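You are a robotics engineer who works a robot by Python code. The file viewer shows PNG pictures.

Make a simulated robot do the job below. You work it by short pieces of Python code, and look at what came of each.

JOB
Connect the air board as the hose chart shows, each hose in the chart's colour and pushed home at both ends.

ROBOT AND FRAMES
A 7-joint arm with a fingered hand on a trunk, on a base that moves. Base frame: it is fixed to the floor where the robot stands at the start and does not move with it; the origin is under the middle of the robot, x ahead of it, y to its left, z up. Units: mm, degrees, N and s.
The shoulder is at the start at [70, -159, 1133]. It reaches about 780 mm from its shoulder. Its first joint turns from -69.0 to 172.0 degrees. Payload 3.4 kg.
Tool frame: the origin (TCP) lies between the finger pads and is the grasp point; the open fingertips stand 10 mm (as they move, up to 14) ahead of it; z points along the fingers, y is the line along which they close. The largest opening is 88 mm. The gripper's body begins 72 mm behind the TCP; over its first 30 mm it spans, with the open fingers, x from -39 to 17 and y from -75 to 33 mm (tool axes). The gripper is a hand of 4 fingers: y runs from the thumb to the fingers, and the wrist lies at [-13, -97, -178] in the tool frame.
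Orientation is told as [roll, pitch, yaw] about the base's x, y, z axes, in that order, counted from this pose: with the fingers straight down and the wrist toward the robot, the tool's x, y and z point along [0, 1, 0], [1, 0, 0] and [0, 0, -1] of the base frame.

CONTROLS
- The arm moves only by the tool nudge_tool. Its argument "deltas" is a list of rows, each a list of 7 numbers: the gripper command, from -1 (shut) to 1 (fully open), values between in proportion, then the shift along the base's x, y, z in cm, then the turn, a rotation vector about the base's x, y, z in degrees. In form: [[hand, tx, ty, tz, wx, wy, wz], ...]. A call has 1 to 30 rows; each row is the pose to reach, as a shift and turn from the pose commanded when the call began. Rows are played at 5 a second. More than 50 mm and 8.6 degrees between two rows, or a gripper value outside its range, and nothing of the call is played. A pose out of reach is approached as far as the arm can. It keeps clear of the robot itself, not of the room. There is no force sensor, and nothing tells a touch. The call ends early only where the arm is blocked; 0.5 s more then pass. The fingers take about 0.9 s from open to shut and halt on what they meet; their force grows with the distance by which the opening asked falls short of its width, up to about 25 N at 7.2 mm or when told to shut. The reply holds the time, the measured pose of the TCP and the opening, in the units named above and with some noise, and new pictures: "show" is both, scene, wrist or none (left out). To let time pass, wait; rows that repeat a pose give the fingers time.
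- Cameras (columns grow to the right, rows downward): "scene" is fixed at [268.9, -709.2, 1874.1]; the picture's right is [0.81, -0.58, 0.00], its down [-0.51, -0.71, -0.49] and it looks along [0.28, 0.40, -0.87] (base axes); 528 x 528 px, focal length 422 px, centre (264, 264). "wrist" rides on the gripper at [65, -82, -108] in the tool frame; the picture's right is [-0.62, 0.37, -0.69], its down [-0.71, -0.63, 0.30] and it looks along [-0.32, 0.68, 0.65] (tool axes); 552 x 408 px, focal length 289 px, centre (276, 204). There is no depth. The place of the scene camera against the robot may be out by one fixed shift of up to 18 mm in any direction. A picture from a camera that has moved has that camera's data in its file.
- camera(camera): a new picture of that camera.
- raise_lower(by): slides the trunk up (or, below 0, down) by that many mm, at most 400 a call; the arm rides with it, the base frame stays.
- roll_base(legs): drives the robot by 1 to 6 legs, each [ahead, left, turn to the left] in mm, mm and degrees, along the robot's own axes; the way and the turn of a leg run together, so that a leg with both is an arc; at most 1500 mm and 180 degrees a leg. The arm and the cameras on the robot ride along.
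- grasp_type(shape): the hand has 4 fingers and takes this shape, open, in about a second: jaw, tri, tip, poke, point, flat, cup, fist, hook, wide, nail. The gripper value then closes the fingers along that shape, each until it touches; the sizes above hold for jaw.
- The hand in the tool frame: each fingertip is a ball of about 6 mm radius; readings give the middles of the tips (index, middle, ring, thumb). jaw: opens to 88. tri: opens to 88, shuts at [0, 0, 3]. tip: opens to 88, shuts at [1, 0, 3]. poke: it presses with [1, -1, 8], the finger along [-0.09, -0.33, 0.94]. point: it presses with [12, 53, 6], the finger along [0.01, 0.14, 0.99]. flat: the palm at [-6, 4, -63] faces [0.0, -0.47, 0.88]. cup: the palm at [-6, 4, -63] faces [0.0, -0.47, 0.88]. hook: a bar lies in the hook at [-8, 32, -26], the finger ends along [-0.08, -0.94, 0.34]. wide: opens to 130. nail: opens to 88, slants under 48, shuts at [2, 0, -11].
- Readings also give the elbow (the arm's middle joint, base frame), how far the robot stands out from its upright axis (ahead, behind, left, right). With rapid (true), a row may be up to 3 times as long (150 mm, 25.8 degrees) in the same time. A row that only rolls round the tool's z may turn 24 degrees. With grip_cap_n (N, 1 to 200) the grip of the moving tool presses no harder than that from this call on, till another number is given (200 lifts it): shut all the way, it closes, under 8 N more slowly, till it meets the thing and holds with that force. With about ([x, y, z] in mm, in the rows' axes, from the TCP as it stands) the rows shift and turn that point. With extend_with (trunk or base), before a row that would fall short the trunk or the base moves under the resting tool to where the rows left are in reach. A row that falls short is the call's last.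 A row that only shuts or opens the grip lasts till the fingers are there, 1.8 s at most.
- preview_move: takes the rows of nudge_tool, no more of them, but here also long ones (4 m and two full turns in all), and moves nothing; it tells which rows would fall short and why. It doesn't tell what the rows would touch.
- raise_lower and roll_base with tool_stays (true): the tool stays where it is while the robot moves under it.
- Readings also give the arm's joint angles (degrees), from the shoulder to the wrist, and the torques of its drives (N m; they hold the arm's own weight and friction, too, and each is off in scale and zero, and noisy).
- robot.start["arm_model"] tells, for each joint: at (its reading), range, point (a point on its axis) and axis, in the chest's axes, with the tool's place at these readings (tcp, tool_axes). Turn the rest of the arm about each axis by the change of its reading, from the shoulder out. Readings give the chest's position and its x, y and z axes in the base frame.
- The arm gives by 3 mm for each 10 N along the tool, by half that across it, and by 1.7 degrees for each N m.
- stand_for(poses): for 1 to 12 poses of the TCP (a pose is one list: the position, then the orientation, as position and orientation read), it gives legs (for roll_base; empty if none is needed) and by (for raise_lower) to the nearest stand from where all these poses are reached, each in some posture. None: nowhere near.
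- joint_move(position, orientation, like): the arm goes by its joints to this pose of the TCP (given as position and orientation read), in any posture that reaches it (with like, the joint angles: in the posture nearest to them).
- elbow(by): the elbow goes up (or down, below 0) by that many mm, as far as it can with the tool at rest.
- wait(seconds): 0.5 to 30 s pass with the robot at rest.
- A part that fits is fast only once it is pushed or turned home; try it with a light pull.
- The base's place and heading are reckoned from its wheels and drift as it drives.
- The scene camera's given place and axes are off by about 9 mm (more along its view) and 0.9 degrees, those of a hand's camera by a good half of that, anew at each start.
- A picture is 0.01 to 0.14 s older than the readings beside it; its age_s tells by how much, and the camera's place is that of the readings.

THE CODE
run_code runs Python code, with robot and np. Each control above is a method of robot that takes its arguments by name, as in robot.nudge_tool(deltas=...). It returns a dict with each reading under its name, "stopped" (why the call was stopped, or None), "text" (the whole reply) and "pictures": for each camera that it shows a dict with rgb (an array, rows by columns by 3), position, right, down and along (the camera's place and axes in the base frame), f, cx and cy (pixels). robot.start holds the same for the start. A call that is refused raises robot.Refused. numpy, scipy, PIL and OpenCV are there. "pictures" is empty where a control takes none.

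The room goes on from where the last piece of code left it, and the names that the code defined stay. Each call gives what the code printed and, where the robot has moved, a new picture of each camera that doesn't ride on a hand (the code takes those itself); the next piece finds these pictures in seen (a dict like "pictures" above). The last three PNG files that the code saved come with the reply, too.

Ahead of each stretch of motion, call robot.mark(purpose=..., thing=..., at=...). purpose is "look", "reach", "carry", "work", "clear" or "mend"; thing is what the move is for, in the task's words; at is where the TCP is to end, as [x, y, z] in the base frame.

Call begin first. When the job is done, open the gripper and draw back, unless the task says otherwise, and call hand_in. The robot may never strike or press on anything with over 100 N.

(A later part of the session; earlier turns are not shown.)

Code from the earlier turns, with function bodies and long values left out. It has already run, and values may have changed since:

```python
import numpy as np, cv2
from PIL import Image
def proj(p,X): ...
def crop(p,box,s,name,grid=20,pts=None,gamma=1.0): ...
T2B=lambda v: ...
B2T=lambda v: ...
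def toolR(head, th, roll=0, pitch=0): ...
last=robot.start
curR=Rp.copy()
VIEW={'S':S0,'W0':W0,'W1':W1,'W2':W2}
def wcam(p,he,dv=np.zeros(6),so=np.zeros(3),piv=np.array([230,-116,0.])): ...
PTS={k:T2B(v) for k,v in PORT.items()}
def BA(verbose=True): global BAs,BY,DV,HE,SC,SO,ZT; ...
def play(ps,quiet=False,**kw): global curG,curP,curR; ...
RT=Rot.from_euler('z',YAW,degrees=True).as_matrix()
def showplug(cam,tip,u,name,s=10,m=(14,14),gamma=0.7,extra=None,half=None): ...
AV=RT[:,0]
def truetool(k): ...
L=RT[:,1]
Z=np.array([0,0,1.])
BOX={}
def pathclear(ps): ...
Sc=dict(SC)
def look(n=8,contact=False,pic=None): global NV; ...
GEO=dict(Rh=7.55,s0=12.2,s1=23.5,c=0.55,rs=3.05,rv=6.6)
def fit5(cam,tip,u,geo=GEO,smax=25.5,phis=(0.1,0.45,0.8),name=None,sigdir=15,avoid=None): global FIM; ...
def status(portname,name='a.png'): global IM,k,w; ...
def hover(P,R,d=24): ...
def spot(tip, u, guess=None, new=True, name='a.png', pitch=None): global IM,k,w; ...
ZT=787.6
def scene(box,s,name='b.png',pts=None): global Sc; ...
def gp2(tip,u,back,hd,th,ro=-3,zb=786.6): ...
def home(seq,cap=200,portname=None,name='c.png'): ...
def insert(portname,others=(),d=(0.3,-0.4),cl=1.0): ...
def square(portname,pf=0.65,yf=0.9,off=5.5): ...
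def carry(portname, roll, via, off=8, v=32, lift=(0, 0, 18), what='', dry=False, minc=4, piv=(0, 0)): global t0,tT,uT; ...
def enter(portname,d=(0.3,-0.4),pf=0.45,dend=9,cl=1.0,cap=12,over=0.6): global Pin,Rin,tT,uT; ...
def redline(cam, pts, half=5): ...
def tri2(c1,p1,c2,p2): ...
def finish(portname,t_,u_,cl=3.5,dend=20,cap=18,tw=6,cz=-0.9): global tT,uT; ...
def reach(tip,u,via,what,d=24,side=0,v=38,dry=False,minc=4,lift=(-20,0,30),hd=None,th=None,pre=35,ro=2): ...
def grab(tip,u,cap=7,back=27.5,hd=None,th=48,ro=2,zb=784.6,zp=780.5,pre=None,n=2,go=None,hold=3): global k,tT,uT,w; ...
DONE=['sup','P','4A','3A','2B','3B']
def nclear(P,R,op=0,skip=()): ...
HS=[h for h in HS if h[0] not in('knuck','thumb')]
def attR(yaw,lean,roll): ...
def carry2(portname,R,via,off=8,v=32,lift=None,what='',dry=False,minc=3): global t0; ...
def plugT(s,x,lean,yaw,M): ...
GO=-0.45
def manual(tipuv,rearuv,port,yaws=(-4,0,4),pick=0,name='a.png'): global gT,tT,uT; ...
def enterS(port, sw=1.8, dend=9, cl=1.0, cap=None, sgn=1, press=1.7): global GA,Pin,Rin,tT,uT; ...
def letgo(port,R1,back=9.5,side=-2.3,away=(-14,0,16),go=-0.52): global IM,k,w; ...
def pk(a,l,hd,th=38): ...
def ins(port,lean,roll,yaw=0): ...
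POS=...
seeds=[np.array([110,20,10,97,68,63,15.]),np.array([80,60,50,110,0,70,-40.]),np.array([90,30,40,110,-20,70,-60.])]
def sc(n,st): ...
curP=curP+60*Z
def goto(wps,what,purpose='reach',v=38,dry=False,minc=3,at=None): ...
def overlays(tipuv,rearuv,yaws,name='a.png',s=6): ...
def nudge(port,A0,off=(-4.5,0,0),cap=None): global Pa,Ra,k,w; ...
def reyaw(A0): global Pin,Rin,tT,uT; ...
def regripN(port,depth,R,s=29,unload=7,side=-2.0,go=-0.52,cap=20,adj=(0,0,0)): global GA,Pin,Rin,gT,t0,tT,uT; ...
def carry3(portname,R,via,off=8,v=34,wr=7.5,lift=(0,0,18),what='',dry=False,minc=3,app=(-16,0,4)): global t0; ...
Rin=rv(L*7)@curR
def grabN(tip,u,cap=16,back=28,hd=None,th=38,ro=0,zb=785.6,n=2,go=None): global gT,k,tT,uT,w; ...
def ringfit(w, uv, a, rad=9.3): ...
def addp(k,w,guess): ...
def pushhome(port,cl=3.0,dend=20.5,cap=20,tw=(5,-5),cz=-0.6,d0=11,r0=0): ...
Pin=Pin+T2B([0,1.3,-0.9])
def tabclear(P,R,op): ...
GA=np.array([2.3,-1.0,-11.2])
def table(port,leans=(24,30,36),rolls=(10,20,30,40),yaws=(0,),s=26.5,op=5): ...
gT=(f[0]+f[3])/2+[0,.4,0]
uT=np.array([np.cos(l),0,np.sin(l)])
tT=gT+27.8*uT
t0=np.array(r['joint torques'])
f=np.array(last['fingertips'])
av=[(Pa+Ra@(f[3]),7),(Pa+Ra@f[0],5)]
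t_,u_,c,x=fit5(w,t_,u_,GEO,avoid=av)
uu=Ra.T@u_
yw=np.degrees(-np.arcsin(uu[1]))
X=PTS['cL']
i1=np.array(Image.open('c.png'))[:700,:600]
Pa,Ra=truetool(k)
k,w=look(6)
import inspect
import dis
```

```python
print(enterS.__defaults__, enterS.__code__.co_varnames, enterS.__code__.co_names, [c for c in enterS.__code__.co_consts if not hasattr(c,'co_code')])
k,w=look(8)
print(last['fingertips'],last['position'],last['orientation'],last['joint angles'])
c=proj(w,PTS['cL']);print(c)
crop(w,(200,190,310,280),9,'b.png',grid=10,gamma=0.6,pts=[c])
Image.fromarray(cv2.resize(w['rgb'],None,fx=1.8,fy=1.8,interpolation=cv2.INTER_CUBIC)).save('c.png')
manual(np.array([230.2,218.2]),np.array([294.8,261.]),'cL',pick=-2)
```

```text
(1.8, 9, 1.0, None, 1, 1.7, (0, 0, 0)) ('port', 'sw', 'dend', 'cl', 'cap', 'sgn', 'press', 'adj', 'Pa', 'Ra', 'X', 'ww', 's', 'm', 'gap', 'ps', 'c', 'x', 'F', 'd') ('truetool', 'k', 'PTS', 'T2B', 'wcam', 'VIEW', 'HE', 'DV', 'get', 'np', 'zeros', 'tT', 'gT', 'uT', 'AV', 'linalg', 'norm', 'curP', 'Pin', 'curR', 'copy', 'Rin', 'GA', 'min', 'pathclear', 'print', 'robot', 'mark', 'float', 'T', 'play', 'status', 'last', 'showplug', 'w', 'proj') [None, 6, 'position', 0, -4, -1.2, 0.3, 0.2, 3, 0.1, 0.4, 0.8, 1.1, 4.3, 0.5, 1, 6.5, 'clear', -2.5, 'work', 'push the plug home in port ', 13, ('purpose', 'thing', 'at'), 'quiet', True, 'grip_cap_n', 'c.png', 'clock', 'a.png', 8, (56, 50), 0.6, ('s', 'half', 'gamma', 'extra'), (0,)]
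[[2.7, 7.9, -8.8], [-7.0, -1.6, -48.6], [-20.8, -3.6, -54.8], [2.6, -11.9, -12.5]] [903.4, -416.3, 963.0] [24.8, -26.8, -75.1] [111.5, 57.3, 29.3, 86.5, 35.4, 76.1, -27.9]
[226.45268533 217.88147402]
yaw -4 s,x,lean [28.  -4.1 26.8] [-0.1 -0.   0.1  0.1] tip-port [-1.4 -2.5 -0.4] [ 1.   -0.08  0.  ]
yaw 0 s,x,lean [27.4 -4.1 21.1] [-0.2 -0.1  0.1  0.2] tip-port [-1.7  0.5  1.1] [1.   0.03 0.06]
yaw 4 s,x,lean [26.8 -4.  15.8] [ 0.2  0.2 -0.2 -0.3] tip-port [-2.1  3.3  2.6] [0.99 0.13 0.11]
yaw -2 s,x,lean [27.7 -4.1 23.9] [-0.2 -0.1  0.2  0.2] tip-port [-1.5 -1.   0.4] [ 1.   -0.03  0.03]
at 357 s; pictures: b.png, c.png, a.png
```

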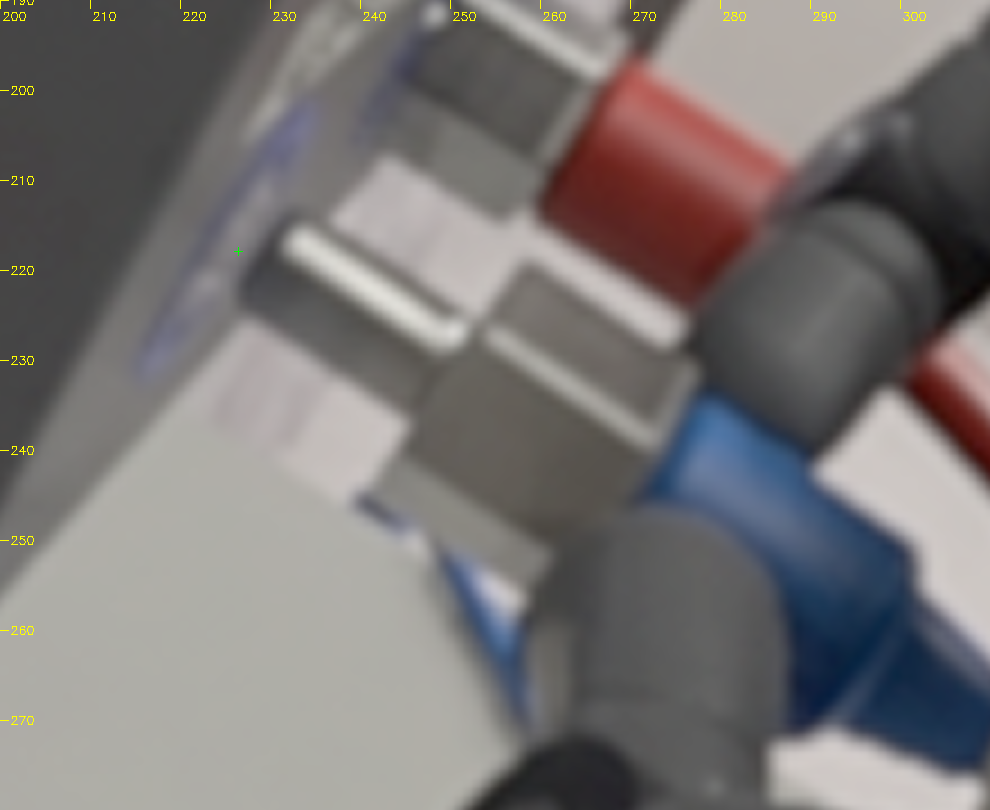

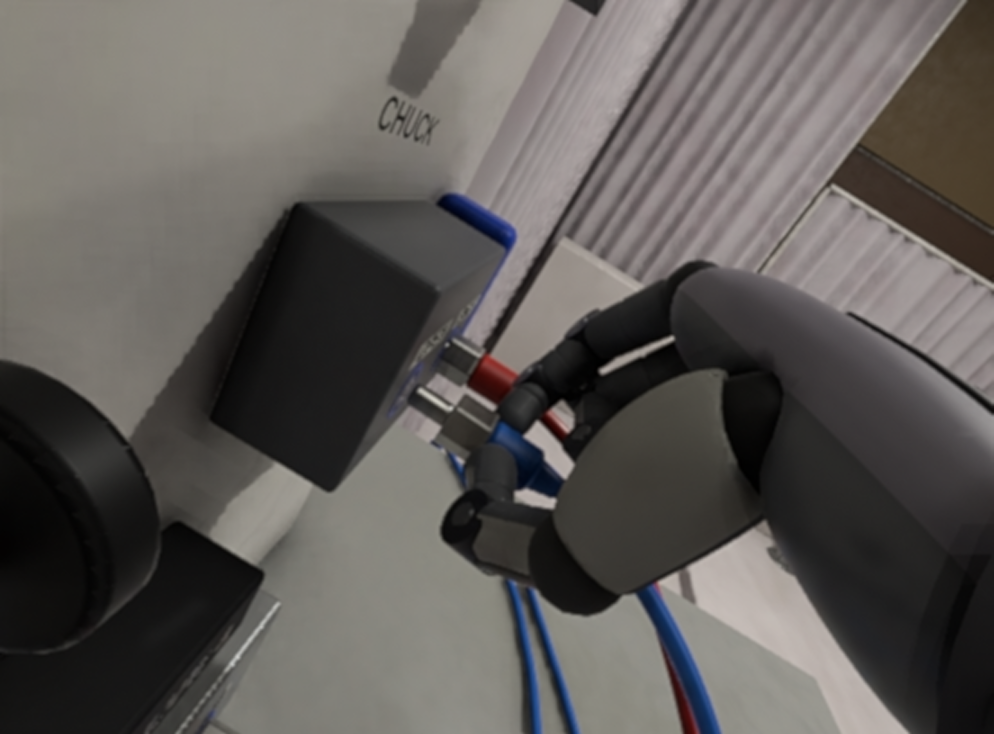

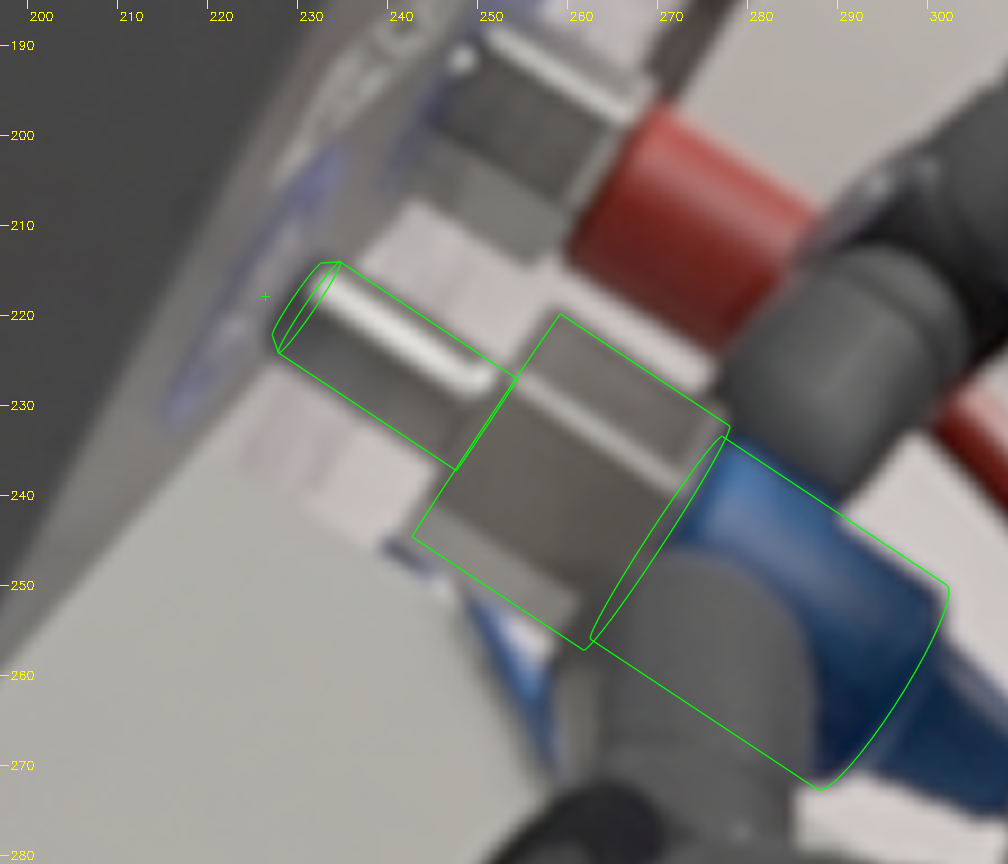

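```python
manual(np.array([229.9,218.7]),np.array([294.8,261.]),'cL',yaws=(),pick=-2)
def poke(port,x=0.,z=0.,dend=5,adj=(0,0,0),cap=None,cl=0.3,wig=0.6,pre=True,go=True):
    # straight entry; x along the view ray (in the face), z across it
    global Pin,Rin,GA,t0
    Pa,Ra=truetool(k);X=PTS[port]+T2B(adj);ww=wcam(VIEW[k],HE,DV.get(k,np.zeros(6)))
    s=(tT-gT)@uT;m=X-ww['position'];m-=(m@AV)*AV;m/=np.linalg.norm(m);n=np.cross(m,AV);n*=np.sign(n@Z)
    gap=(X-Pa-Ra@tT)@AV
    Pin=curP+(X-Pa-Ra@tT)+x*m+z*n;Rin=curR.copy();GA=tT-s*uT
    seq=([(-min(1.3,gap),0,0)] if pre else [])+[(0.2,0,0),(1.2,-wig,0),(2.2,wig,0.3*cl),(3.4,0,0.6*cl),(dend,0,cl)]
    ps=[(Pin+d*AV+xx*m+c*L,Rin,-1) for d,xx,c in seq]
    print('gap',round(gap,1),'m',B2T(m).round(2),'shift',B2T(Pin-curP).round(1),'clear',pathclear(ps),min(nclear(p,r,0,(port,)) for p,r,g in ps))
    if not go: return
    robot.mark(purpose='work',thing='push the plug home in port '+port,at=[float(v) for v in Pin+13*AV])
    t0=np.array(last['joint torques'])
    play(ps,quiet=True,**({} if cap is None else {'grip_cap_n':cap}))
    F=status(port,'c.png');Pa,Ra=truetool(k);print('clock',last['clock'])
    showplug(w,Pa+Ra@tT,Ra@uT,'a.png',s=8,half=(56,50),gamma=0.6,extra=[proj(w,PTS[port])])
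poke('cL',x=-0.8,adj=(0.6,0,0),go=False)
```

```text
yaw -2 s,x,lean [27.8 -4.3 24.7] [-0.2 -0.1  0.1  0.1] tip-port [-1.5 -1.2 -0.1] [ 1.   -0.03  0.02]
gap 2.1 m [-0.   -0.89 -0.46] shift [2.1 1.9 0.5] clear (8.9, 'cam', 'door') (14.1, 'ixDIP', 'cR')
at 357 s; pictures: a.png
```

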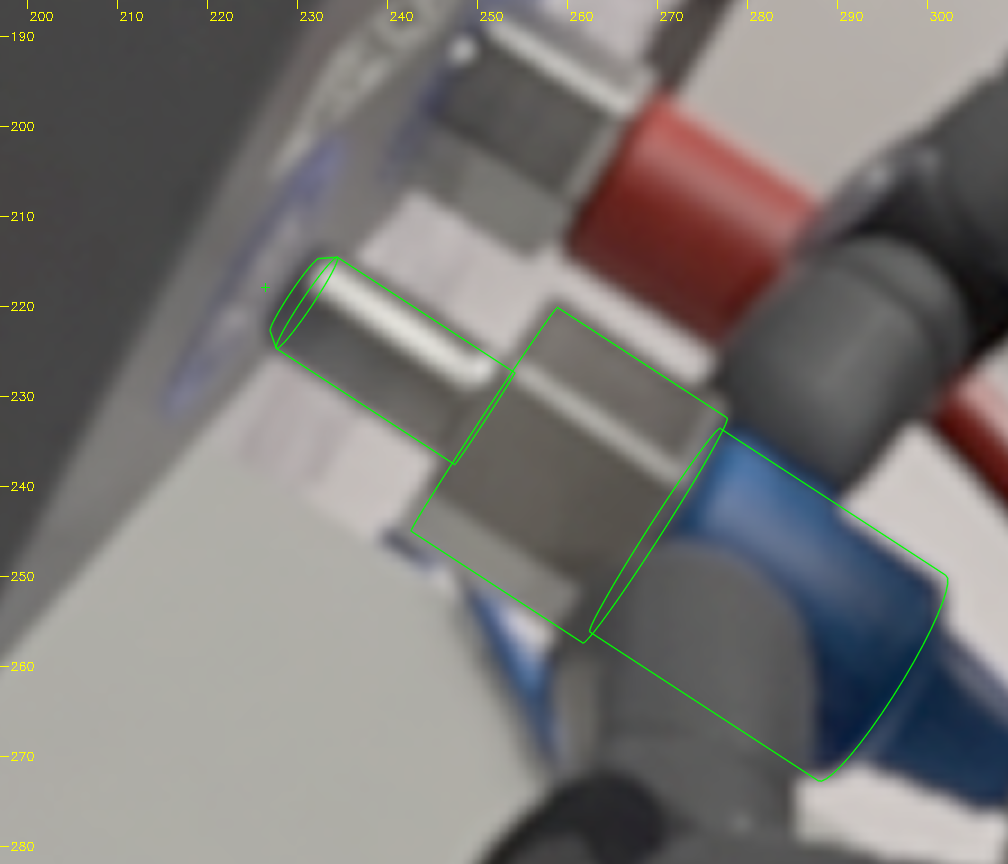

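```python
Pa,Ra=truetool(k);ww=wcam(VIEW[k],HE,DV.get(k,np.zeros(6)))
f=np.array(VIEW[k]['read']['fingertips']);th=Pa+Ra@(f[3]+[0,0,-3]);ix=Pa+Ra@(f[0]+[0,0,-3])
for ph in (0.1,0.3,0.45,0.6,0.8):
    t2,u2,c,x=fit5(ww,Pa+Ra@tT,Ra@uT,GEO,sigdir=6,avoid=[(th,8),(th+Ra@[0,-3,-10],10),(ix,7)],phis=(ph,))
    print(ph,round(c,2),B2T(t2-PTS['cL']).round(1),B2T(u2).round(3),np.round(x,2))
print(GEO)
```

```text
0.1 0.42 [-1.1 -2.  -0.2] [ 0.997 -0.078  0.009] [ 0.46 -0.07 -0.67  2.55  0.22]
0.3 0.32 [-1.1 -1.9 -0.1] [ 0.998 -0.066  0.015] [ 0.45 -0.1  -0.65  1.8   0.41]
0.45 0.32 [-1.1 -1.8 -0.1] [ 0.998 -0.065  0.014] [ 0.46 -0.11 -0.57  1.72  0.4 ]
0.6 0.32 [-1.1 -1.8 -0.1] [ 0.998 -0.064  0.016] [ 0.45 -0.08 -0.61  1.64  0.41]
0.8 0.57 [-1.1 -1.7 -0.1] [ 0.998 -0.055  0.004] [ 0.43 -0.32  0.25  1.52  0.78]
{'Rh': 7.55, 's0': 12.45, 's1': 23.75, 'c': 0.55, 'rs': 3.05, 'rv': 6.6}
at 357 s; pictures: none, as the robot has not moved
```

```python
poke('cL',x=-0.6,adj=(0.5,0,0),dend=5.5)
```

```text
gap 2.0 m [-0.   -0.89 -0.46] shift [2.  1.7 0.4] clear (8.9, 'cam', 'door') (13.9, 'ixDIP', 'cR')
defl [-2.8 -1.3 -0.5] F [ 3.2  2.  -1.1] tips [ 2.7  7.9 -8.8] [  2.5 -12.6 -12. ] sep 20.7 tip-port [ 3.1 -0.4 -0.6]
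clock 358.7
at 359 s; pictures: scene, c.png, a.png
```

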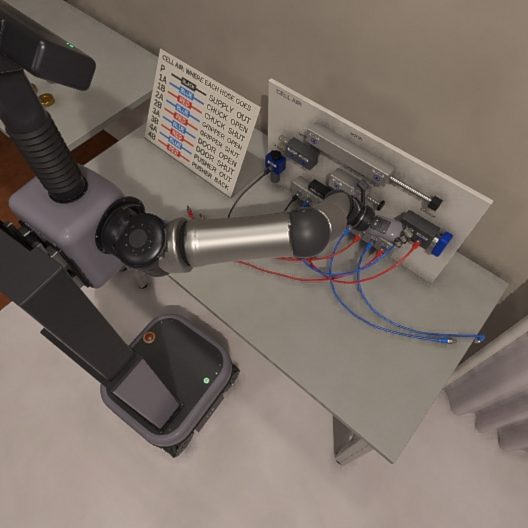

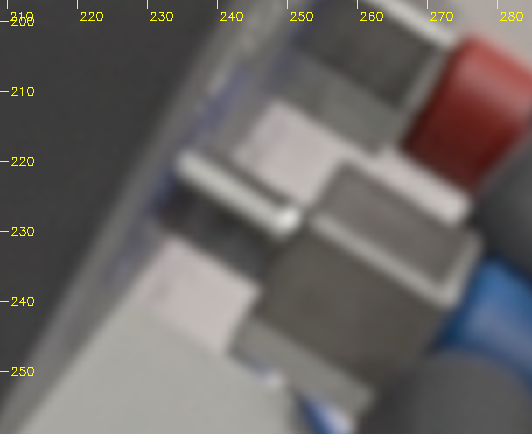

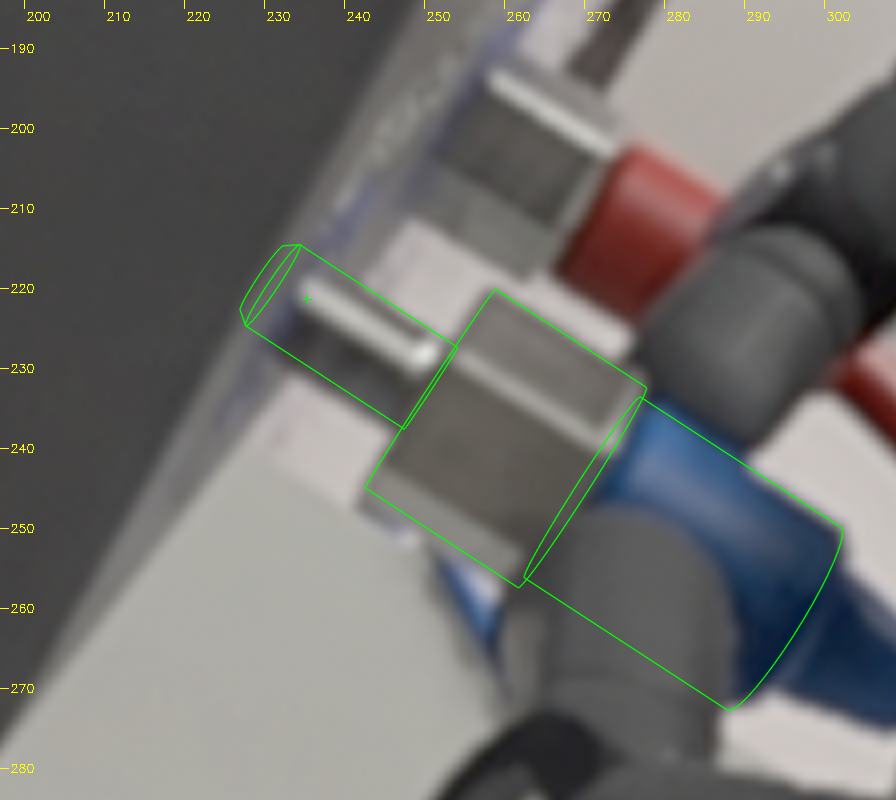

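```python
F=home([(7,-1.5,1.0,-0.1),(8.5,1.0,1.3,-0.2),(10,0,1.5,-0.2)],cap=20,portname='cL')
Pa,Ra=truetool(k);showplug(w,Pa+Ra@tT,Ra@uT,'a.png',s=8,half=(56,50),gamma=0.6,extra=[proj(w,PTS['cL'])]);print(last['clock'])
```

```text
defl [-4.  -2.7  0.5] F [ 7.9  2.7 -0.6] tips [ 2.7  7.9 -8.8] [  2.4 -12.1 -10.4] sep 20.1 tip-port [ 6.4 -0.6  0.3]
360.2
at 360 s; pictures: scene, c.png, a.png
```

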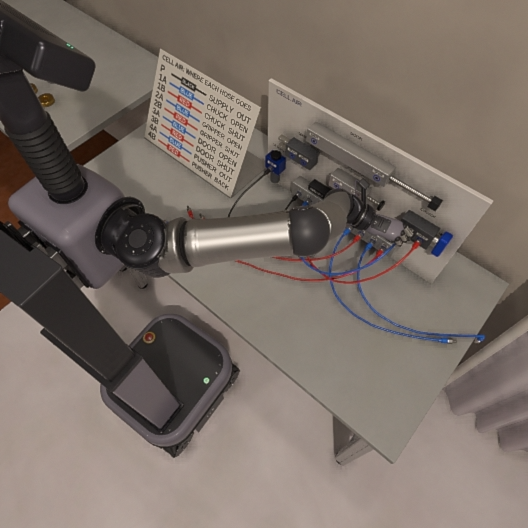

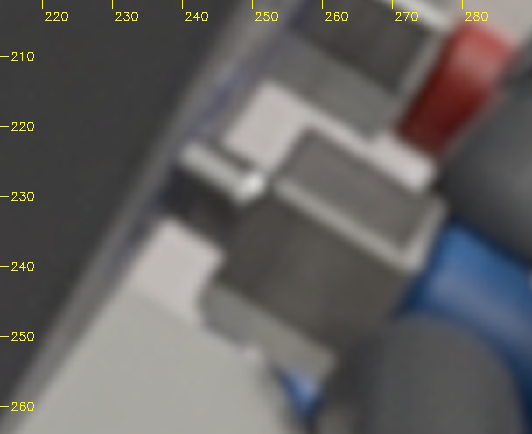

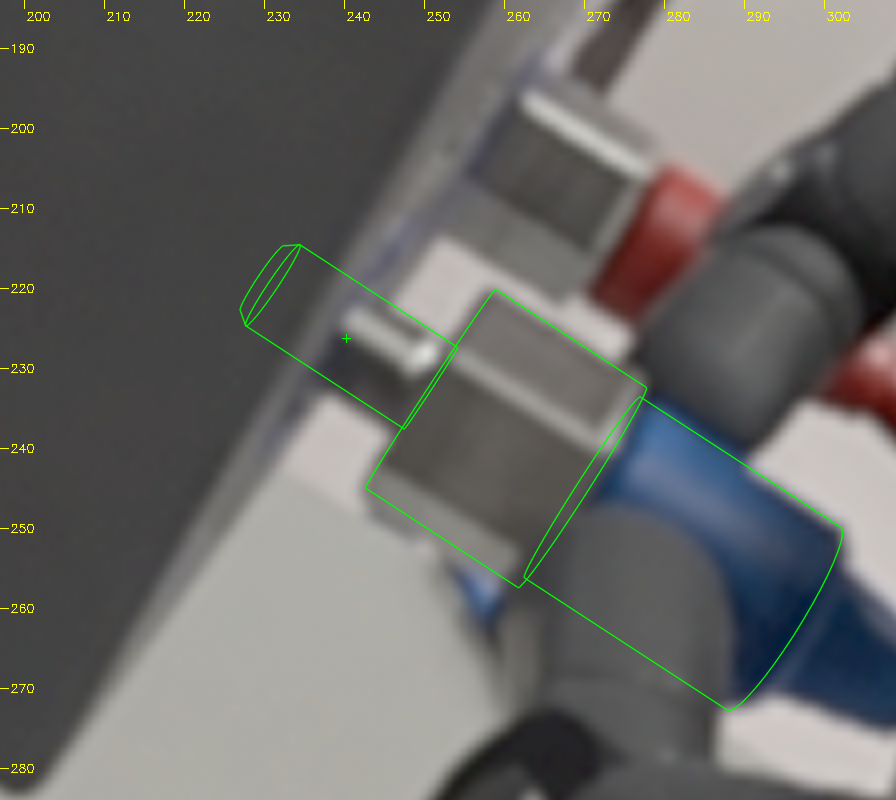

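```python
print(pushhome('cL',cl=3.8,dend=21,cap=22,tw=(-3,2),d0=11.5))
```

```text
clear ((2.2, 'cam', 'door'), (10.6, 'thTip', 'chuck'))
defl [-8.5 -4.1  1.4] F [15.9  4.9 -2.2] tips [ 3.1  8.5 -8.5] [  0.8 -11.  -11.8] sep 19.9 tip-port [12.9  0.3  0.9]
(np.float64(12.918511488498654), array([15.88838438,  4.94135709, -2.24698021]))
at 362 s; pictures: scene, c.png, a.png
```

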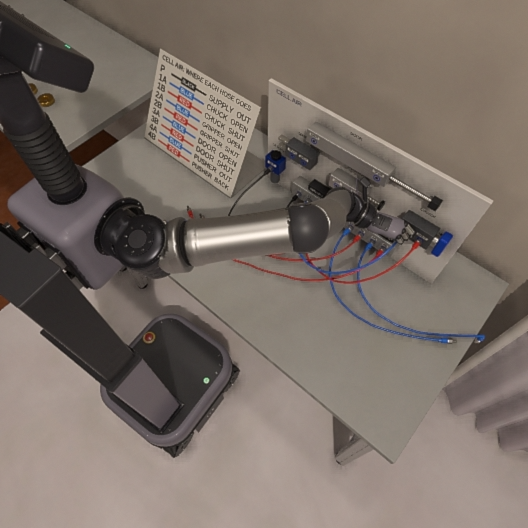

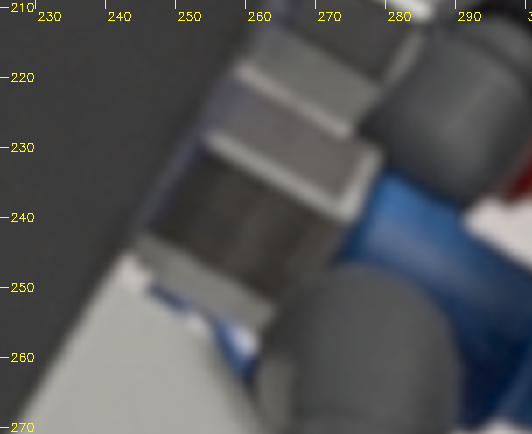

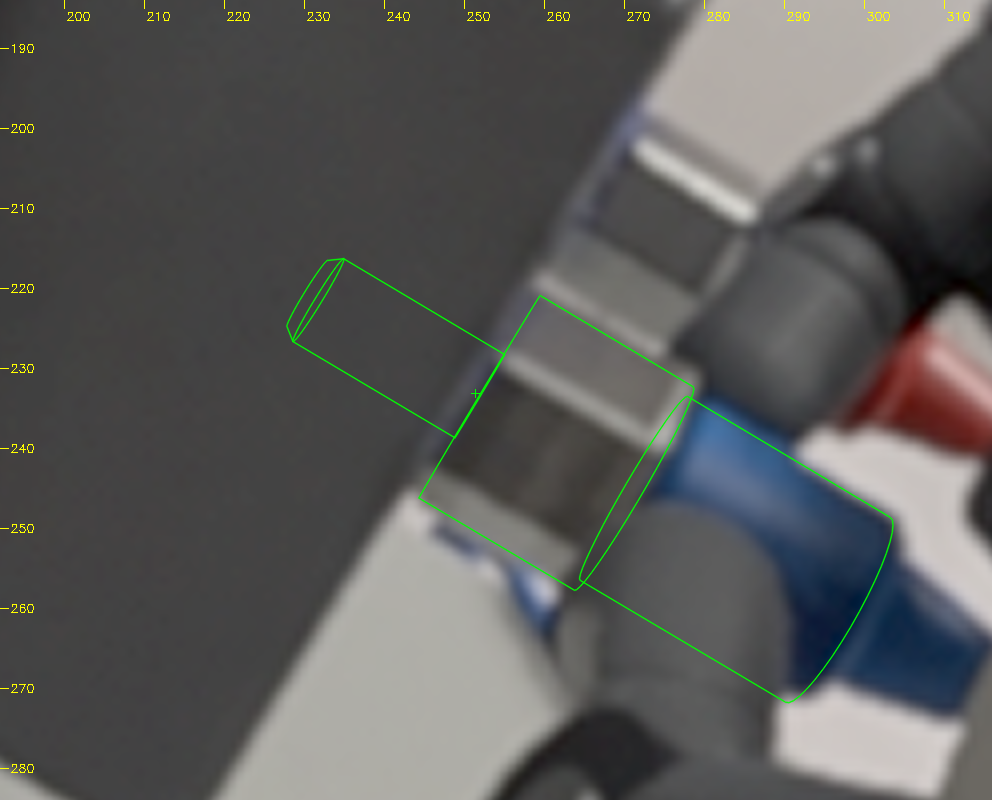

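```python
letgo('cL',attR(0,33,-20),back=10,side=-3.5,away=(-20,2,16));print(DONE,last['clock'])
print(BOX);print(HS);print({p:B2T(v).round(1).tolist() for p,v in PTS.items() if p in ('sup','P','1A','1B','2A','2B','3A','3B','4A','4B','cL','cR','gL','gR','pL','pR','dL','dR')})
```

```text
['sup', 'P', '4A', '3A', '2B', '3B', '4B', '2A', '1B', '1A', 'cR', 'cL'] 363.5
{'door': (array([ 794.5       , -534.19955795, 1062.46184014]), array([ 850.        , -294.96290452, 1108.29253819])), 'pusher': (array([ 794.        , -496.71284015,  955.51551725]), array([ 850.        , -386.7830546 , 1004.33306285])), 'gripper': (array([ 792.5       , -321.0390994 ,  972.14821476]), array([ 850.        , -234.70779232, 1020.51808171])), 'chuck': (array([ 792.5       , -697.0026896 ,  950.05594618]), array([ 850.        , -607.32806279, 1000.33839724])), 'supply': (array([ 792.5       , -211.00352729,  876.0037221 ]), array([ 850.        , -160.30783874,  937.42317713])), 'manifold': (array([ 792.4       , -626.93809222,  840.05764054]), array([ 850.        , -267.63520914,  887.00672875])), 'valves': (array([ 797.       , -610.6938658,  894.5607118]), array([ 850.        , -323.0652772 ,  915.38895876])), 'doorrod': (array([ 800.        , -665.66269591, 1079.42705168]), array([ 850.        , -538.47692086, 1100.27551964])), 'pushrod': (array([ 800.        , -540.86891182,  973.61342728]), array([ 850.        , -498.93757689, 1007.0039717 ])), 'disc': (array([ 785.        , -729.09347358,  958.73891418]), array([ 850.        , -706.70819529, 1019.756761  ])), 'jaws': (array([ 803.        , -229.68251328,  981.02020187]), array([ 850.       , -199.6392458, 1012.1570198])), 'board': (array([ 832, -745,  780]), array([ 850, -130, 1150]))}
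[('wrist', [-13, -97, -178], 40), ('w2', [-13, -65, -135], 36), ('palm', [-11, -30, -95], 32), ('palm2', [-11, 8, -85], 29), ('cam', [68, -89, -114], 16), ('stalk', [30, -80, -125], 8), ('thenar', [0, -35, -60], 20)]
{'P': [793.2, -295.0, 851.9], '1A': [792.9, -334.1, 851.9], '1B': [792.6, -370.2, 851.9], '2A': [792.4, -410.1, 851.9], '2B': [792.2, -446.1, 851.9], '3A': [791.9, -486.0, 851.9], '3B': [791.7, -522.0, 851.9], '4A': [791.4, -562.0, 851.9], '4B': [791.2, -597.9, 851.9], 'sup': [793.8, -185.1, 887.8], 'gL': [793.0, -259.7, 986.9], 'gR': [792.7, -297.1, 986.9], 'dL': [795.3, -319.9, 1079.7], 'dR': [794.1, -510.9, 1079.7], 'pL': [794.0, -410.9, 974.6], 'pR': [793.6, -471.2, 974.6], 'cL': [790.8, -631.9, 968.1], 'cR': [790.5, -672.0, 968.2]}
at 363 s; pictures: scene, a.png
```

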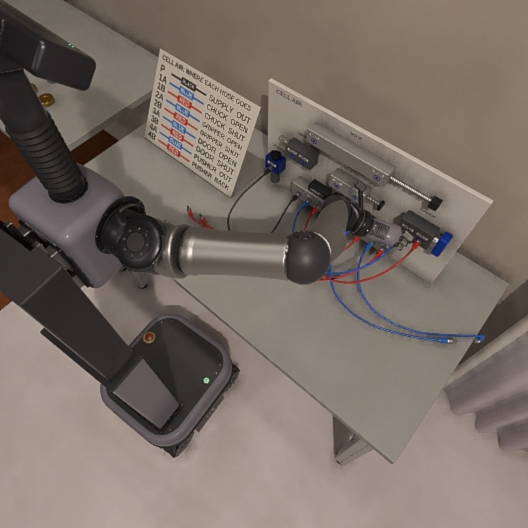

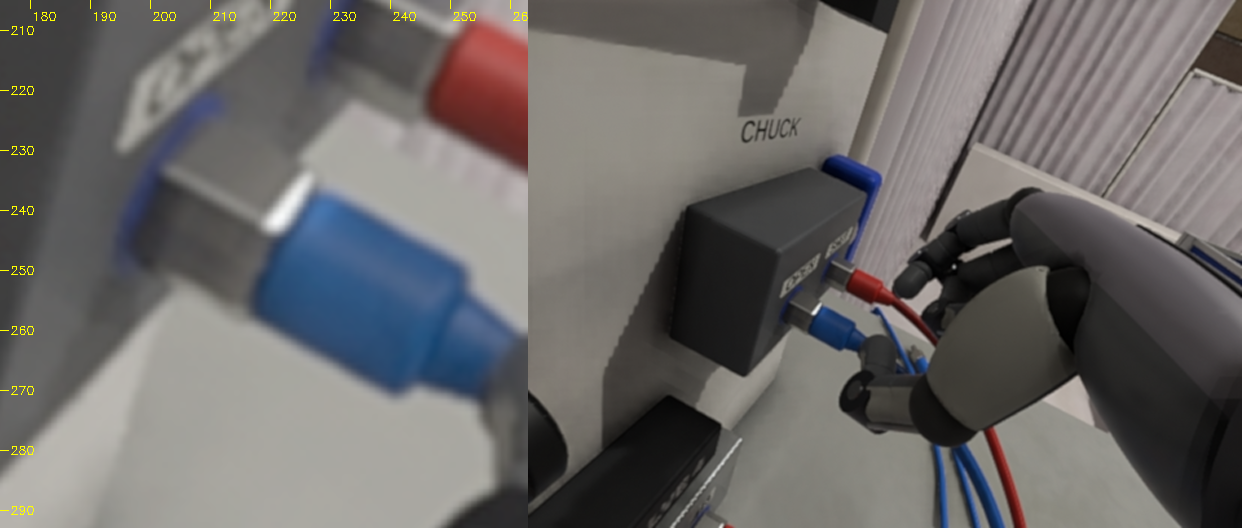

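```python
old=dict(Sc)
crop(old,(160,170,500,360),3,'a.png',gamma=0.8,grid=20)
scene((160,170,500,360),3,'b.png')
print([k_ for k_ in VIEW][-12:])
print(np.round(last['joint angles']),B2T(curP).round(1),last['elbow'] if 'elbow' in last else last.keys())
print(POS.keys(),seeds)
print(robot.start['arm_model'])
```

```text
['W164', 'W165', 'W166', 'W167', 'W168', 'W169', 'W170', 'W171', 'W172', 'W173', 'W174', 'W175']
[120.  67.  28.  95.  29.  72. -25.] [ 756.5 -632.4  977.9] [546.7, -433.1, 1243.4]
dict_keys(['r1L', 'b1L', 'r2F', 'b2F', 'r3F', 'r4F', 'r1F', 'b1F', 'b4F', 'b3F', '1B', '1A', 'cR', 'cL', 'pR', 'pL', 'gR', 'gL', 'dL', 'dR']) [array([110.,  20.,  10.,  97.,  68.,  63.,  15.]), array([ 80.,  60.,  50., 110.,   0.,  70., -40.]), array([ 90.,  30.,  40., 110., -20.,  70., -60.])]
{'at': [169.64, 15.59, -67.78, 87.47, 42.32, -65.29, -83.41], 'range': [[-66.0, 170.0], [-23.0, 147.0], [-147.0, 147.0], [2.0, 144.0], [-164.0, 164.0], [-115.0, 115.0], [-172.0, 172.0]], 'point': [[70.0, -90.3, 0.4], [70.0, -156.9, 0.5], [84.6, -179.3, 80.1], [127.8, -257.1, 256.8], [163.7, -348.1, 259.1], [230.2, -527.6, 205.6], [263.3, -527.7, 161.7]], 'axis': [[0.0, -1.0, 0.0017], [0.9837, -0.0003, -0.1799], [0.1733, -0.2671, 0.948], [0.9289, 0.3642, -0.0672], [0.3347, -0.9031, -0.2691], [-0.7937, -0.1162, -0.5972], [0.6014, -0.0019, -0.7989]], 'slides': [False, False, False, False, False, False, False], 'tcp': [327.0, -515.4, 27.7], 'tool_axes': [[0.0001, 1.0, -0.0023], [1.0, -0.0001, -0.0005], [-0.0005, -0.0023, -1.0]]}
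at 363 s; pictures: a.png, b.png
```

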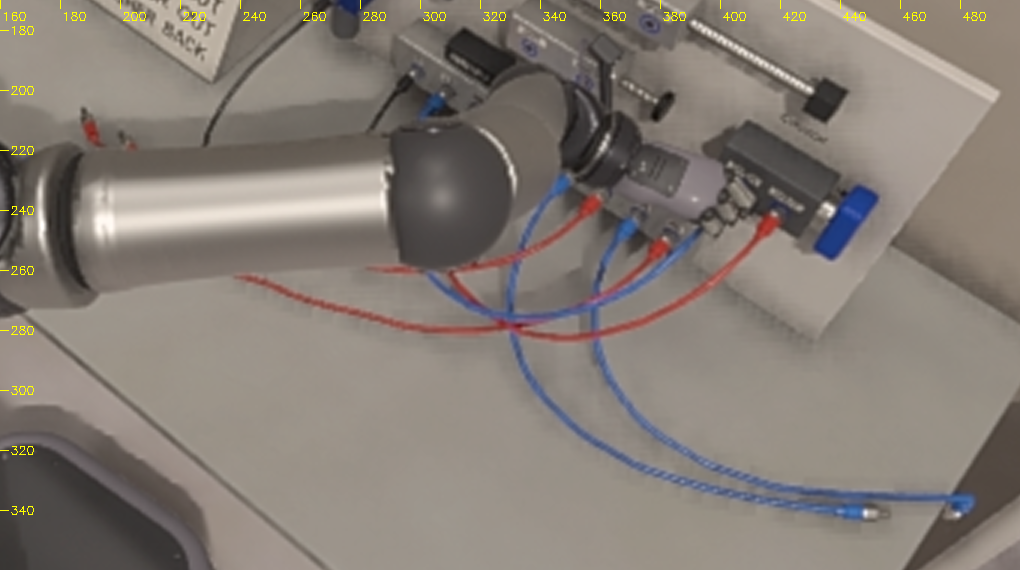

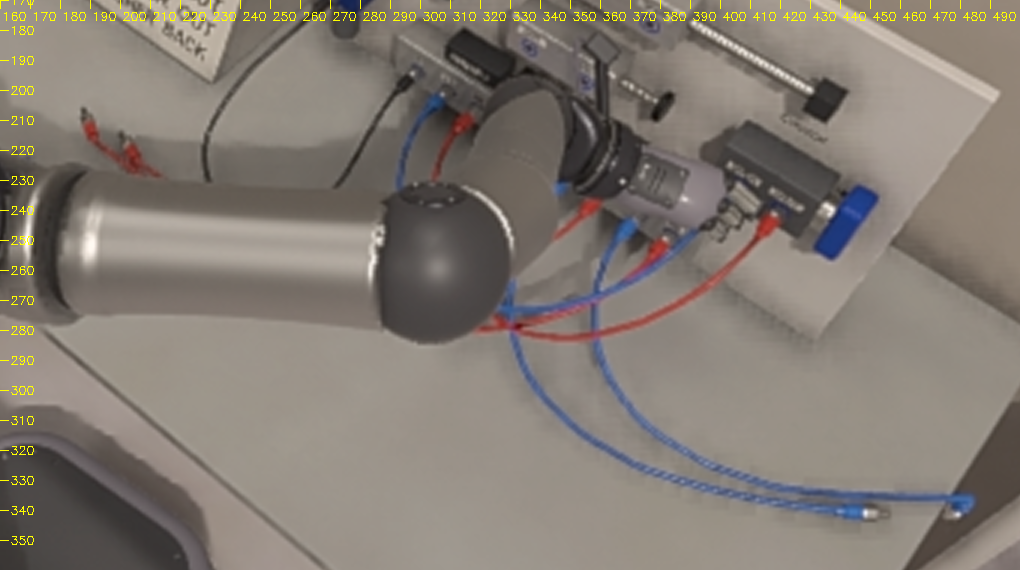

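```python
print(last['chest position'] if 'chest position' in last else [k_ for k_ in last.keys()])
print('pR');table('pR',leans=(22,28),rolls=(-35,-28,-20,-10,0,10,20),s=28)
print('pL');table('pL',leans=(22,28),rolls=(-35,-28,-20,-10,0,10,20),s=28)
print('gL');table('gL',leans=(22,),rolls=(-35,-20,-10,0,10,20,30),s=28)
print('gR');table('gR',leans=(22,),rolls=(-35,-20,-10,0,10,20,30),s=28)
print('dL');table('dL',leans=(22,),rolls=(-35,-20,-10,0,10,20,30),s=28)
print('dR');table('dR',leans=(22,),rolls=(-35,-20,-10,0,10,20,30),s=28)
```

```text
[229.8, -116.3, 1205.5]
pR
0 22 -35 (-7.4, 'cam', 'gripper') (8.8, 'thTip', 'pusher') (10.8, 'thTip', 'pusher')
0 22 -28 (7.7, 'cam', 'gripper') (8.8, 'thTip', 'pusher') (10.8, 'thTip', 'pusher')
0 22 -20 (-10.4, 'cam', 'door') (8.8, 'thTip', 'pusher') (10.8, 'thTip', 'pusher')
0 22 -10 (-16.0, 'cam', 'door') (8.8, 'thTip', 'pusher') (10.8, 'thTip', 'pusher')
0 22 0 (-16.0, 'cam', 'door') (8.8, 'thTip', 'pusher') (10.8, 'thTip', 'pusher')
0 22 10 (-16.0, 'cam', 'door') (8.8, 'thTip', 'pusher') (10.8, 'thTip', 'pusher')
0 22 20 (-6.6, 'cam', 'door') (8.8, 'thTip', 'pusher') (10.8, 'thTip', 'pusher')
0 28 -35 (-7.3, 'cam', 'gripper') (8.8, 'thTip', 'pusher') (10.8, 'thTip', 'pusher')
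0 28 -28 (6.9, 'cam', 'door') (8.8, 'thTip', 'pusher') (10.8, 'thTip', 'pusher')
0 28 -20 (-9.1, 'cam', 'door') (8.8, 'thTip', 'pusher') (10.8, 'thTip', 'pusher')
0 28 -10 (-10.3, 'cam', 'door') (8.8, 'thTip', 'pusher') (10.8, 'thTip', 'pusher')
0 28 0 (-10.3, 'cam', 'door') (8.8, 'thTip', 'pusher') (10.8, 'thTip', 'pusher')
0 28 10 (-10.1, 'cam', 'door') (8.8, 'thTip', 'pusher') (10.8, 'thTip', 'pusher')
0 28 20 (-3.5, 'cam', 'door') (8.8, 'thTip', 'pusher') (10.8, 'thTip', 'pusher')
pL
0 22 -35 (-14.7, 'cam', 'gripper') (8.4, 'thTip', 'pusher') (10.4, 'thTip', 'pusher')
0 22 -28 (2.2, 'cam', 'gripper') (8.4, 'thTip', 'pusher') (10.4, 'thTip', 'pusher')
0 22 -20 (-5.7, 'cam', 'door') (8.4, 'thTip', 'pusher') (10.4, 'thTip', 'pusher')
0 22 -10 (-16.0, 'cam', 'door') (8.4, 'thTip', 'pusher') (10.4, 'thTip', 'pusher')
0 22 0 (-16.0, 'cam', 'door') (8.4, 'thTip', 'pusher') (10.4, 'thTip', 'pusher')
0 22 10 (-16.0, 'cam', 'door') (8.4, 'thTip', 'pusher') (10.4, 'thTip', 'pusher')
0 22 20 (-6.6, 'cam', 'door') (8.4, 'thTip', 'pusher') (10.4, 'thTip', 'pusher')
0 28 -35 (-11.7, 'cam', 'gripper') (8.4, 'thTip', 'pusher') (10.4, 'thTip', 'pusher')
0 28 -28 (4.0, 'cam', 'gripper') (8.4, 'thTip', 'pusher') (10.4, 'thTip', 'pusher')
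0 28 -20 (-4.6, 'cam', 'door') (8.4, 'thTip', 'pusher') (10.4, 'thTip', 'pusher')
0 28 -10 (-10.7, 'cam', 'door') (8.4, 'thTip', 'pusher') (10.4, 'thTip', 'pusher')
0 28 0 (-10.7, 'cam', 'door') (8.4, 'thTip', 'pusher') (10.4, 'thTip', 'pusher')
0 28 10 (-10.5, 'cam', 'door') (8.4, 'thTip', 'pusher') (10.4, 'thTip', 'pusher')
0 28 20 (-3.7, 'cam', 'door') (8.4, 'thTip', 'pusher') (10.4, 'thTip', 'pusher')
gL
0 22 -35 (10.8, 'cam', 'chart') (7.9, 'thTip', 'gripper') (9.9, 'thTip', 'gripper')
0 22 -20 (15.1, 'cam', 'board') (7.9, 'thTip', 'gripper') (9.9, 'thTip', 'gripper')
0 22 -10 (15.1, 'cam', 'board') (7.9, 'thTip', 'gripper') (9.9, 'thTip', 'gripper')
0 22 0 (15.1, 'cam', 'board') (7.9, 'thTip', 'gripper') (9.9, 'thTip', 'gripper')
0 22 10 (15.1, 'cam', 'board') (7.9, 'thTip', 'gripper') (9.9, 'thTip', 'gripper')
0 22 20 (15.1, 'cam', 'board') (7.9, 'thTip', 'gripper') (9.9, 'thTip', 'gripper')
0 22 30 (15.1, 'cam', 'board') (7.9, 'thTip', 'gripper') (9.9, 'thTip', 'gripper')
gR
0 22 -35 (14.7, 'thenar', 'gripper') (8.2, 'thTip', 'gripper') (10.2, 'thTip', 'gripper')
0 22 -20 (14.7, 'thenar', 'gripper') (8.2, 'thTip', 'gripper') (10.2, 'thTip', 'gripper')
0 22 -10 (14.9, 'thenar', 'gripper') (8.2, 'thTip', 'gripper') (10.2, 'thTip', 'gripper')
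0 22 0 (15.4, 'cam', 'board') (8.2, 'thTip', 'gripper') (10.2, 'thTip', 'gripper')
0 22 10 (15.4, 'cam', 'board') (8.2, 'thTip', 'gripper') (10.2, 'thTip', 'gripper')
0 22 20 (15.4, 'cam', 'board') (8.2, 'thTip', 'gripper') (10.2, 'thTip', 'gripper')
0 22 30 (14.9, 'cam', 'door') (8.2, 'thTip', 'gripper') (10.2, 'thTip', 'gripper')
dL
0 22 -35 (12.8, 'cam', 'board') (7.6, 'thTip', 'door') (9.6, 'thTip', 'door')
0 22 -20 (15.2, 'cam', 'board') (7.6, 'thTip', 'door') (9.6, 'thTip', 'door')
0 22 -10 (19.3, 'thenar', 'door') (7.6, 'thTip', 'door') (9.6, 'thTip', 'door')
0 22 0 (18.9, 'thenar', 'door') (7.6, 'thTip', 'door') (9.6, 'thTip', 'door')
0 22 10 (20.2, 'thenar', 'door') (7.6, 'thTip', 'door') (9.6, 'thTip', 'door')
0 22 20 (22.4, 'thenar', 'door') (7.6, 'thTip', 'door') (9.6, 'thTip', 'door')
0 22 30 (23.8, 'thenar', 'door') (7.6, 'thTip', 'door') (9.6, 'thTip', 'door')
dR
0 22 -35 (2.6, 'cam', 'door') (8.9, 'thTip', 'door') (10.9, 'thTip', 'door')
0 22 -20 (15.4, 'thenar', 'door') (8.9, 'thTip', 'door') (10.9, 'thTip', 'door')
0 22 -10 (16.5, 'thenar', 'door') (8.9, 'thTip', 'door') (10.9, 'thTip', 'door')
0 22 0 (18.7, 'thenar', 'door') (8.9, 'thTip', 'door') (10.9, 'thTip', 'door')
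0 22 10 (21.2, 'thenar', 'door') (8.9, 'thTip', 'door') (10.9, 'thTip', 'door')
0 22 20 (23.4, 'thenar', 'door') (8.9, 'thTip', 'door') (10.9, 'thTip', 'door')
0 22 30 (24.7, 'thenar', 'door') (8.9, 'thTip', 'door') (10.9, 'thTip', 'door')
at 363 s; pictures: none, as the robot has not moved
```

```python
st=(190,-170,20.5,1205.5)
for n in ['r2F','b2F','r3F','r4F','pR','pL','gL','gR','dL','dR']:
    m,q=sc(n,st);print(n,round(m,1),np.round(q))
hd=104;u=RT@np.array([np.cos(np.radians(hd)),np.sin(np.radians(hd)),0]);tip=T2B([486,-176,ZT])
P,R=gp2(tip,u,28,hd,38,0);H=hover(P,R,24);print(B2T(P).round(1),B2T(H).round(1))
wps=[(T2B([725,-615,1020]),attR(5,36,-12),GO),(T2B([660,-470,1030]),toolR(35,38,-4),GO),(T2B([590,-300,930]),toolR(72,38,0),GO),(T2B([520,-235,840]),toolR(98,38,0),GO),(H,R,GO)]
ps=goto(wps,'red hose',dry=True)
for n in ('1A','1B'): print(n,proj(SC,PTS[n]))
print(proj(SC,tip))
```

```text
r2F 20.6 [ 84.  21.  -7. 123. -45.  83.  27.]
b2F 25.2 [ 61.  38.  51. 119. -25.  62. -20.]
r3F 25.6 [ 57.  28.  61. 110.  -3.  89.  -5.]
r4F 24.3 [ 61.  49.  52. 120. -23.  68. -11.]
pR 46.3 [123.  26.  -8.  98.  74.  67.  -4.]
pL 44.8 [123.  22.  -2.  98.  80.  70.  -4.]
gL 34.0 [120.  11.  16.  91.  94.  81.  -7.]
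gR 39.7 [130.  28.  14. 101.  89.  66.  -7.]
dL 24.0 [146.  31.  11. 103.  95.  71. -20.]
dR 19.1 [111.  89.  72. 100.  49.  96. -55.]
[ 491.  -197.4  776.6] [ 494.6 -211.7  795.5]
18 rows (43.7, 'cam', 'door') (29.1, 'thTip', 'cL') every row is in reach
1A [309.29047901 200.26420262]
1B [318.83152376 206.48431563]
[203.3798153  248.49158455]
at 363 s; pictures: scene
```

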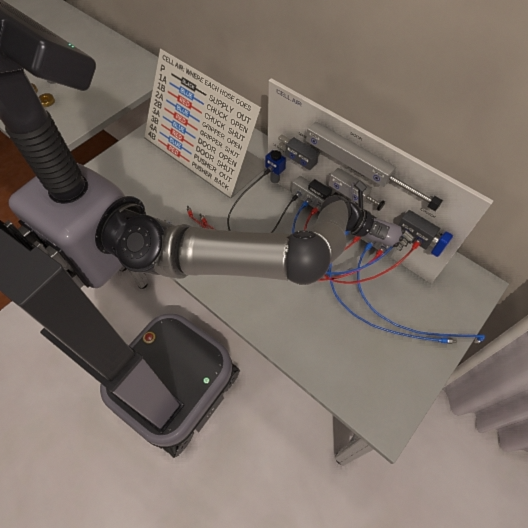

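```python
wps=[(T2B([725,-615,1020]),attR(5,36,-12),GO),(T2B([660,-470,1030]),toolR(35,38,-4),GO),(T2B([590,-300,930]),toolR(72,38,0),GO),(T2B([520,-235,840]),toolR(98,38,0),GO),(hover(P,R,34),R,GO)]
goto(wps,'free plug of the red hose from 4B',at=P)
k,w=look(6);Image.fromarray(cv2.resize(w['rgb'],None,fx=1.8,fy=1.8,interpolation=cv2.INTER_CUBIC)).save('c.png')
showplug(w,tip,u,'a.png',s=5,half=(80,60))
```

```text
17 rows (44.5, 'cam', 'door') (30.0, 'thTip', 'cL') every row is in reach
t 368.1 tcp [ 496.  -218.6  805.2] err [-0.1 -0.9  1.8] 0.2 gap 24.1 q [163, 115, -37, 126, 22, 18, -114]
at 368 s; pictures: scene, c.png, a.png
```

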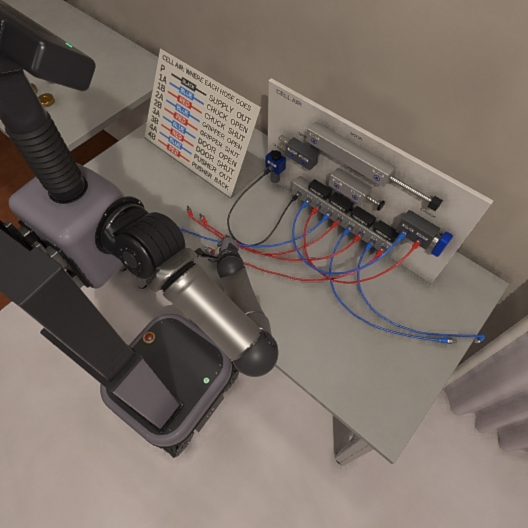

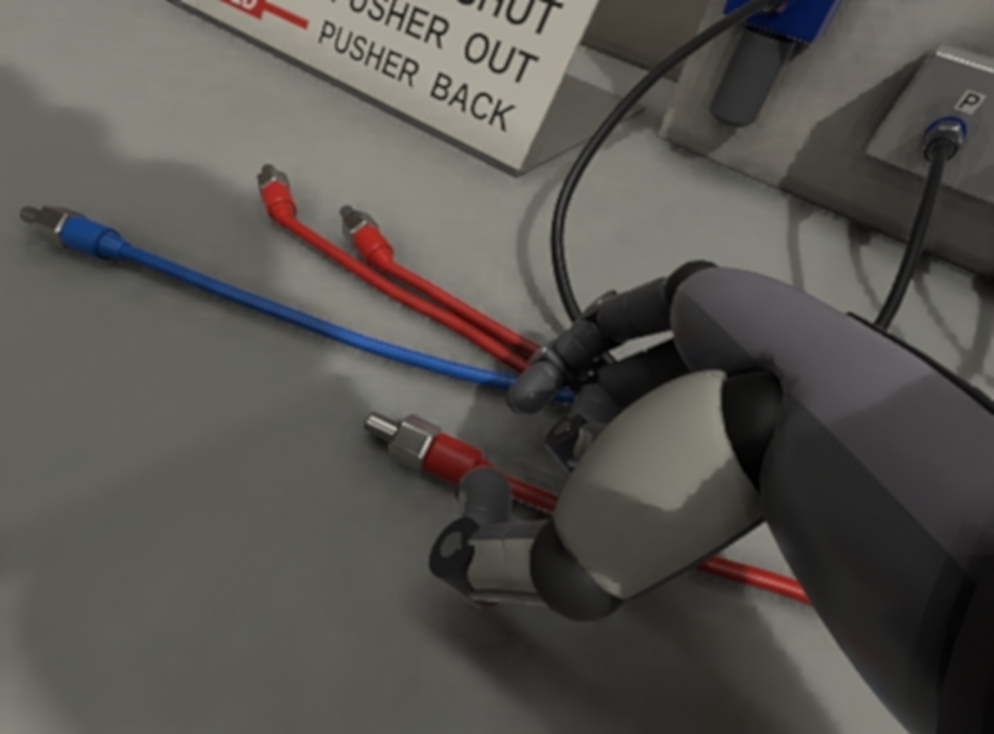

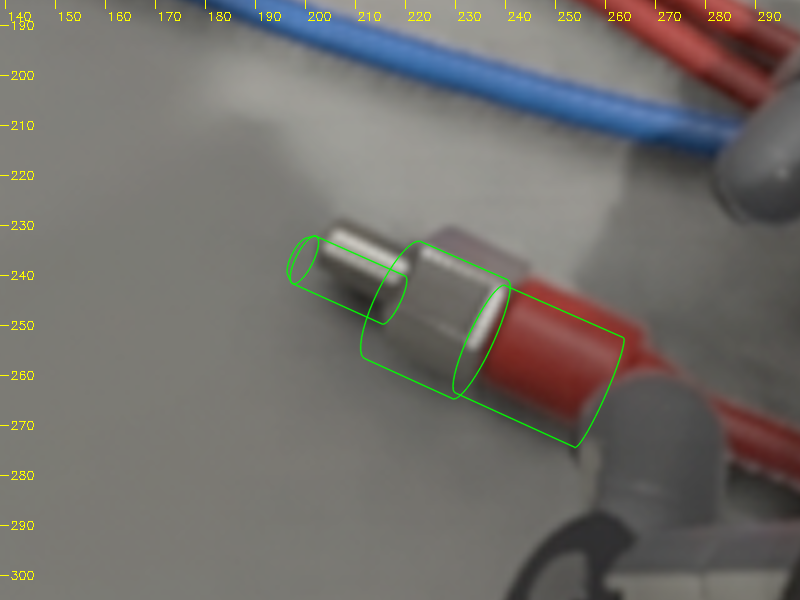

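```python
tip,u=spot(tip,u,guess=[(203.5,233.5),(263,259.5)],new=False)
scene((170,170,400,310),5,'b.png')
kr2=k
crop(w,(130,80,330,230),5,'c.png',gamma=0.8)
```

```text
plug [ 490.  -176.6  787.6] hd 101.9 moved [ 4.  -0.6  0. ] fit 0.2 pitch -1.5
at 368 s; pictures: a.png, b.png, c.png
```

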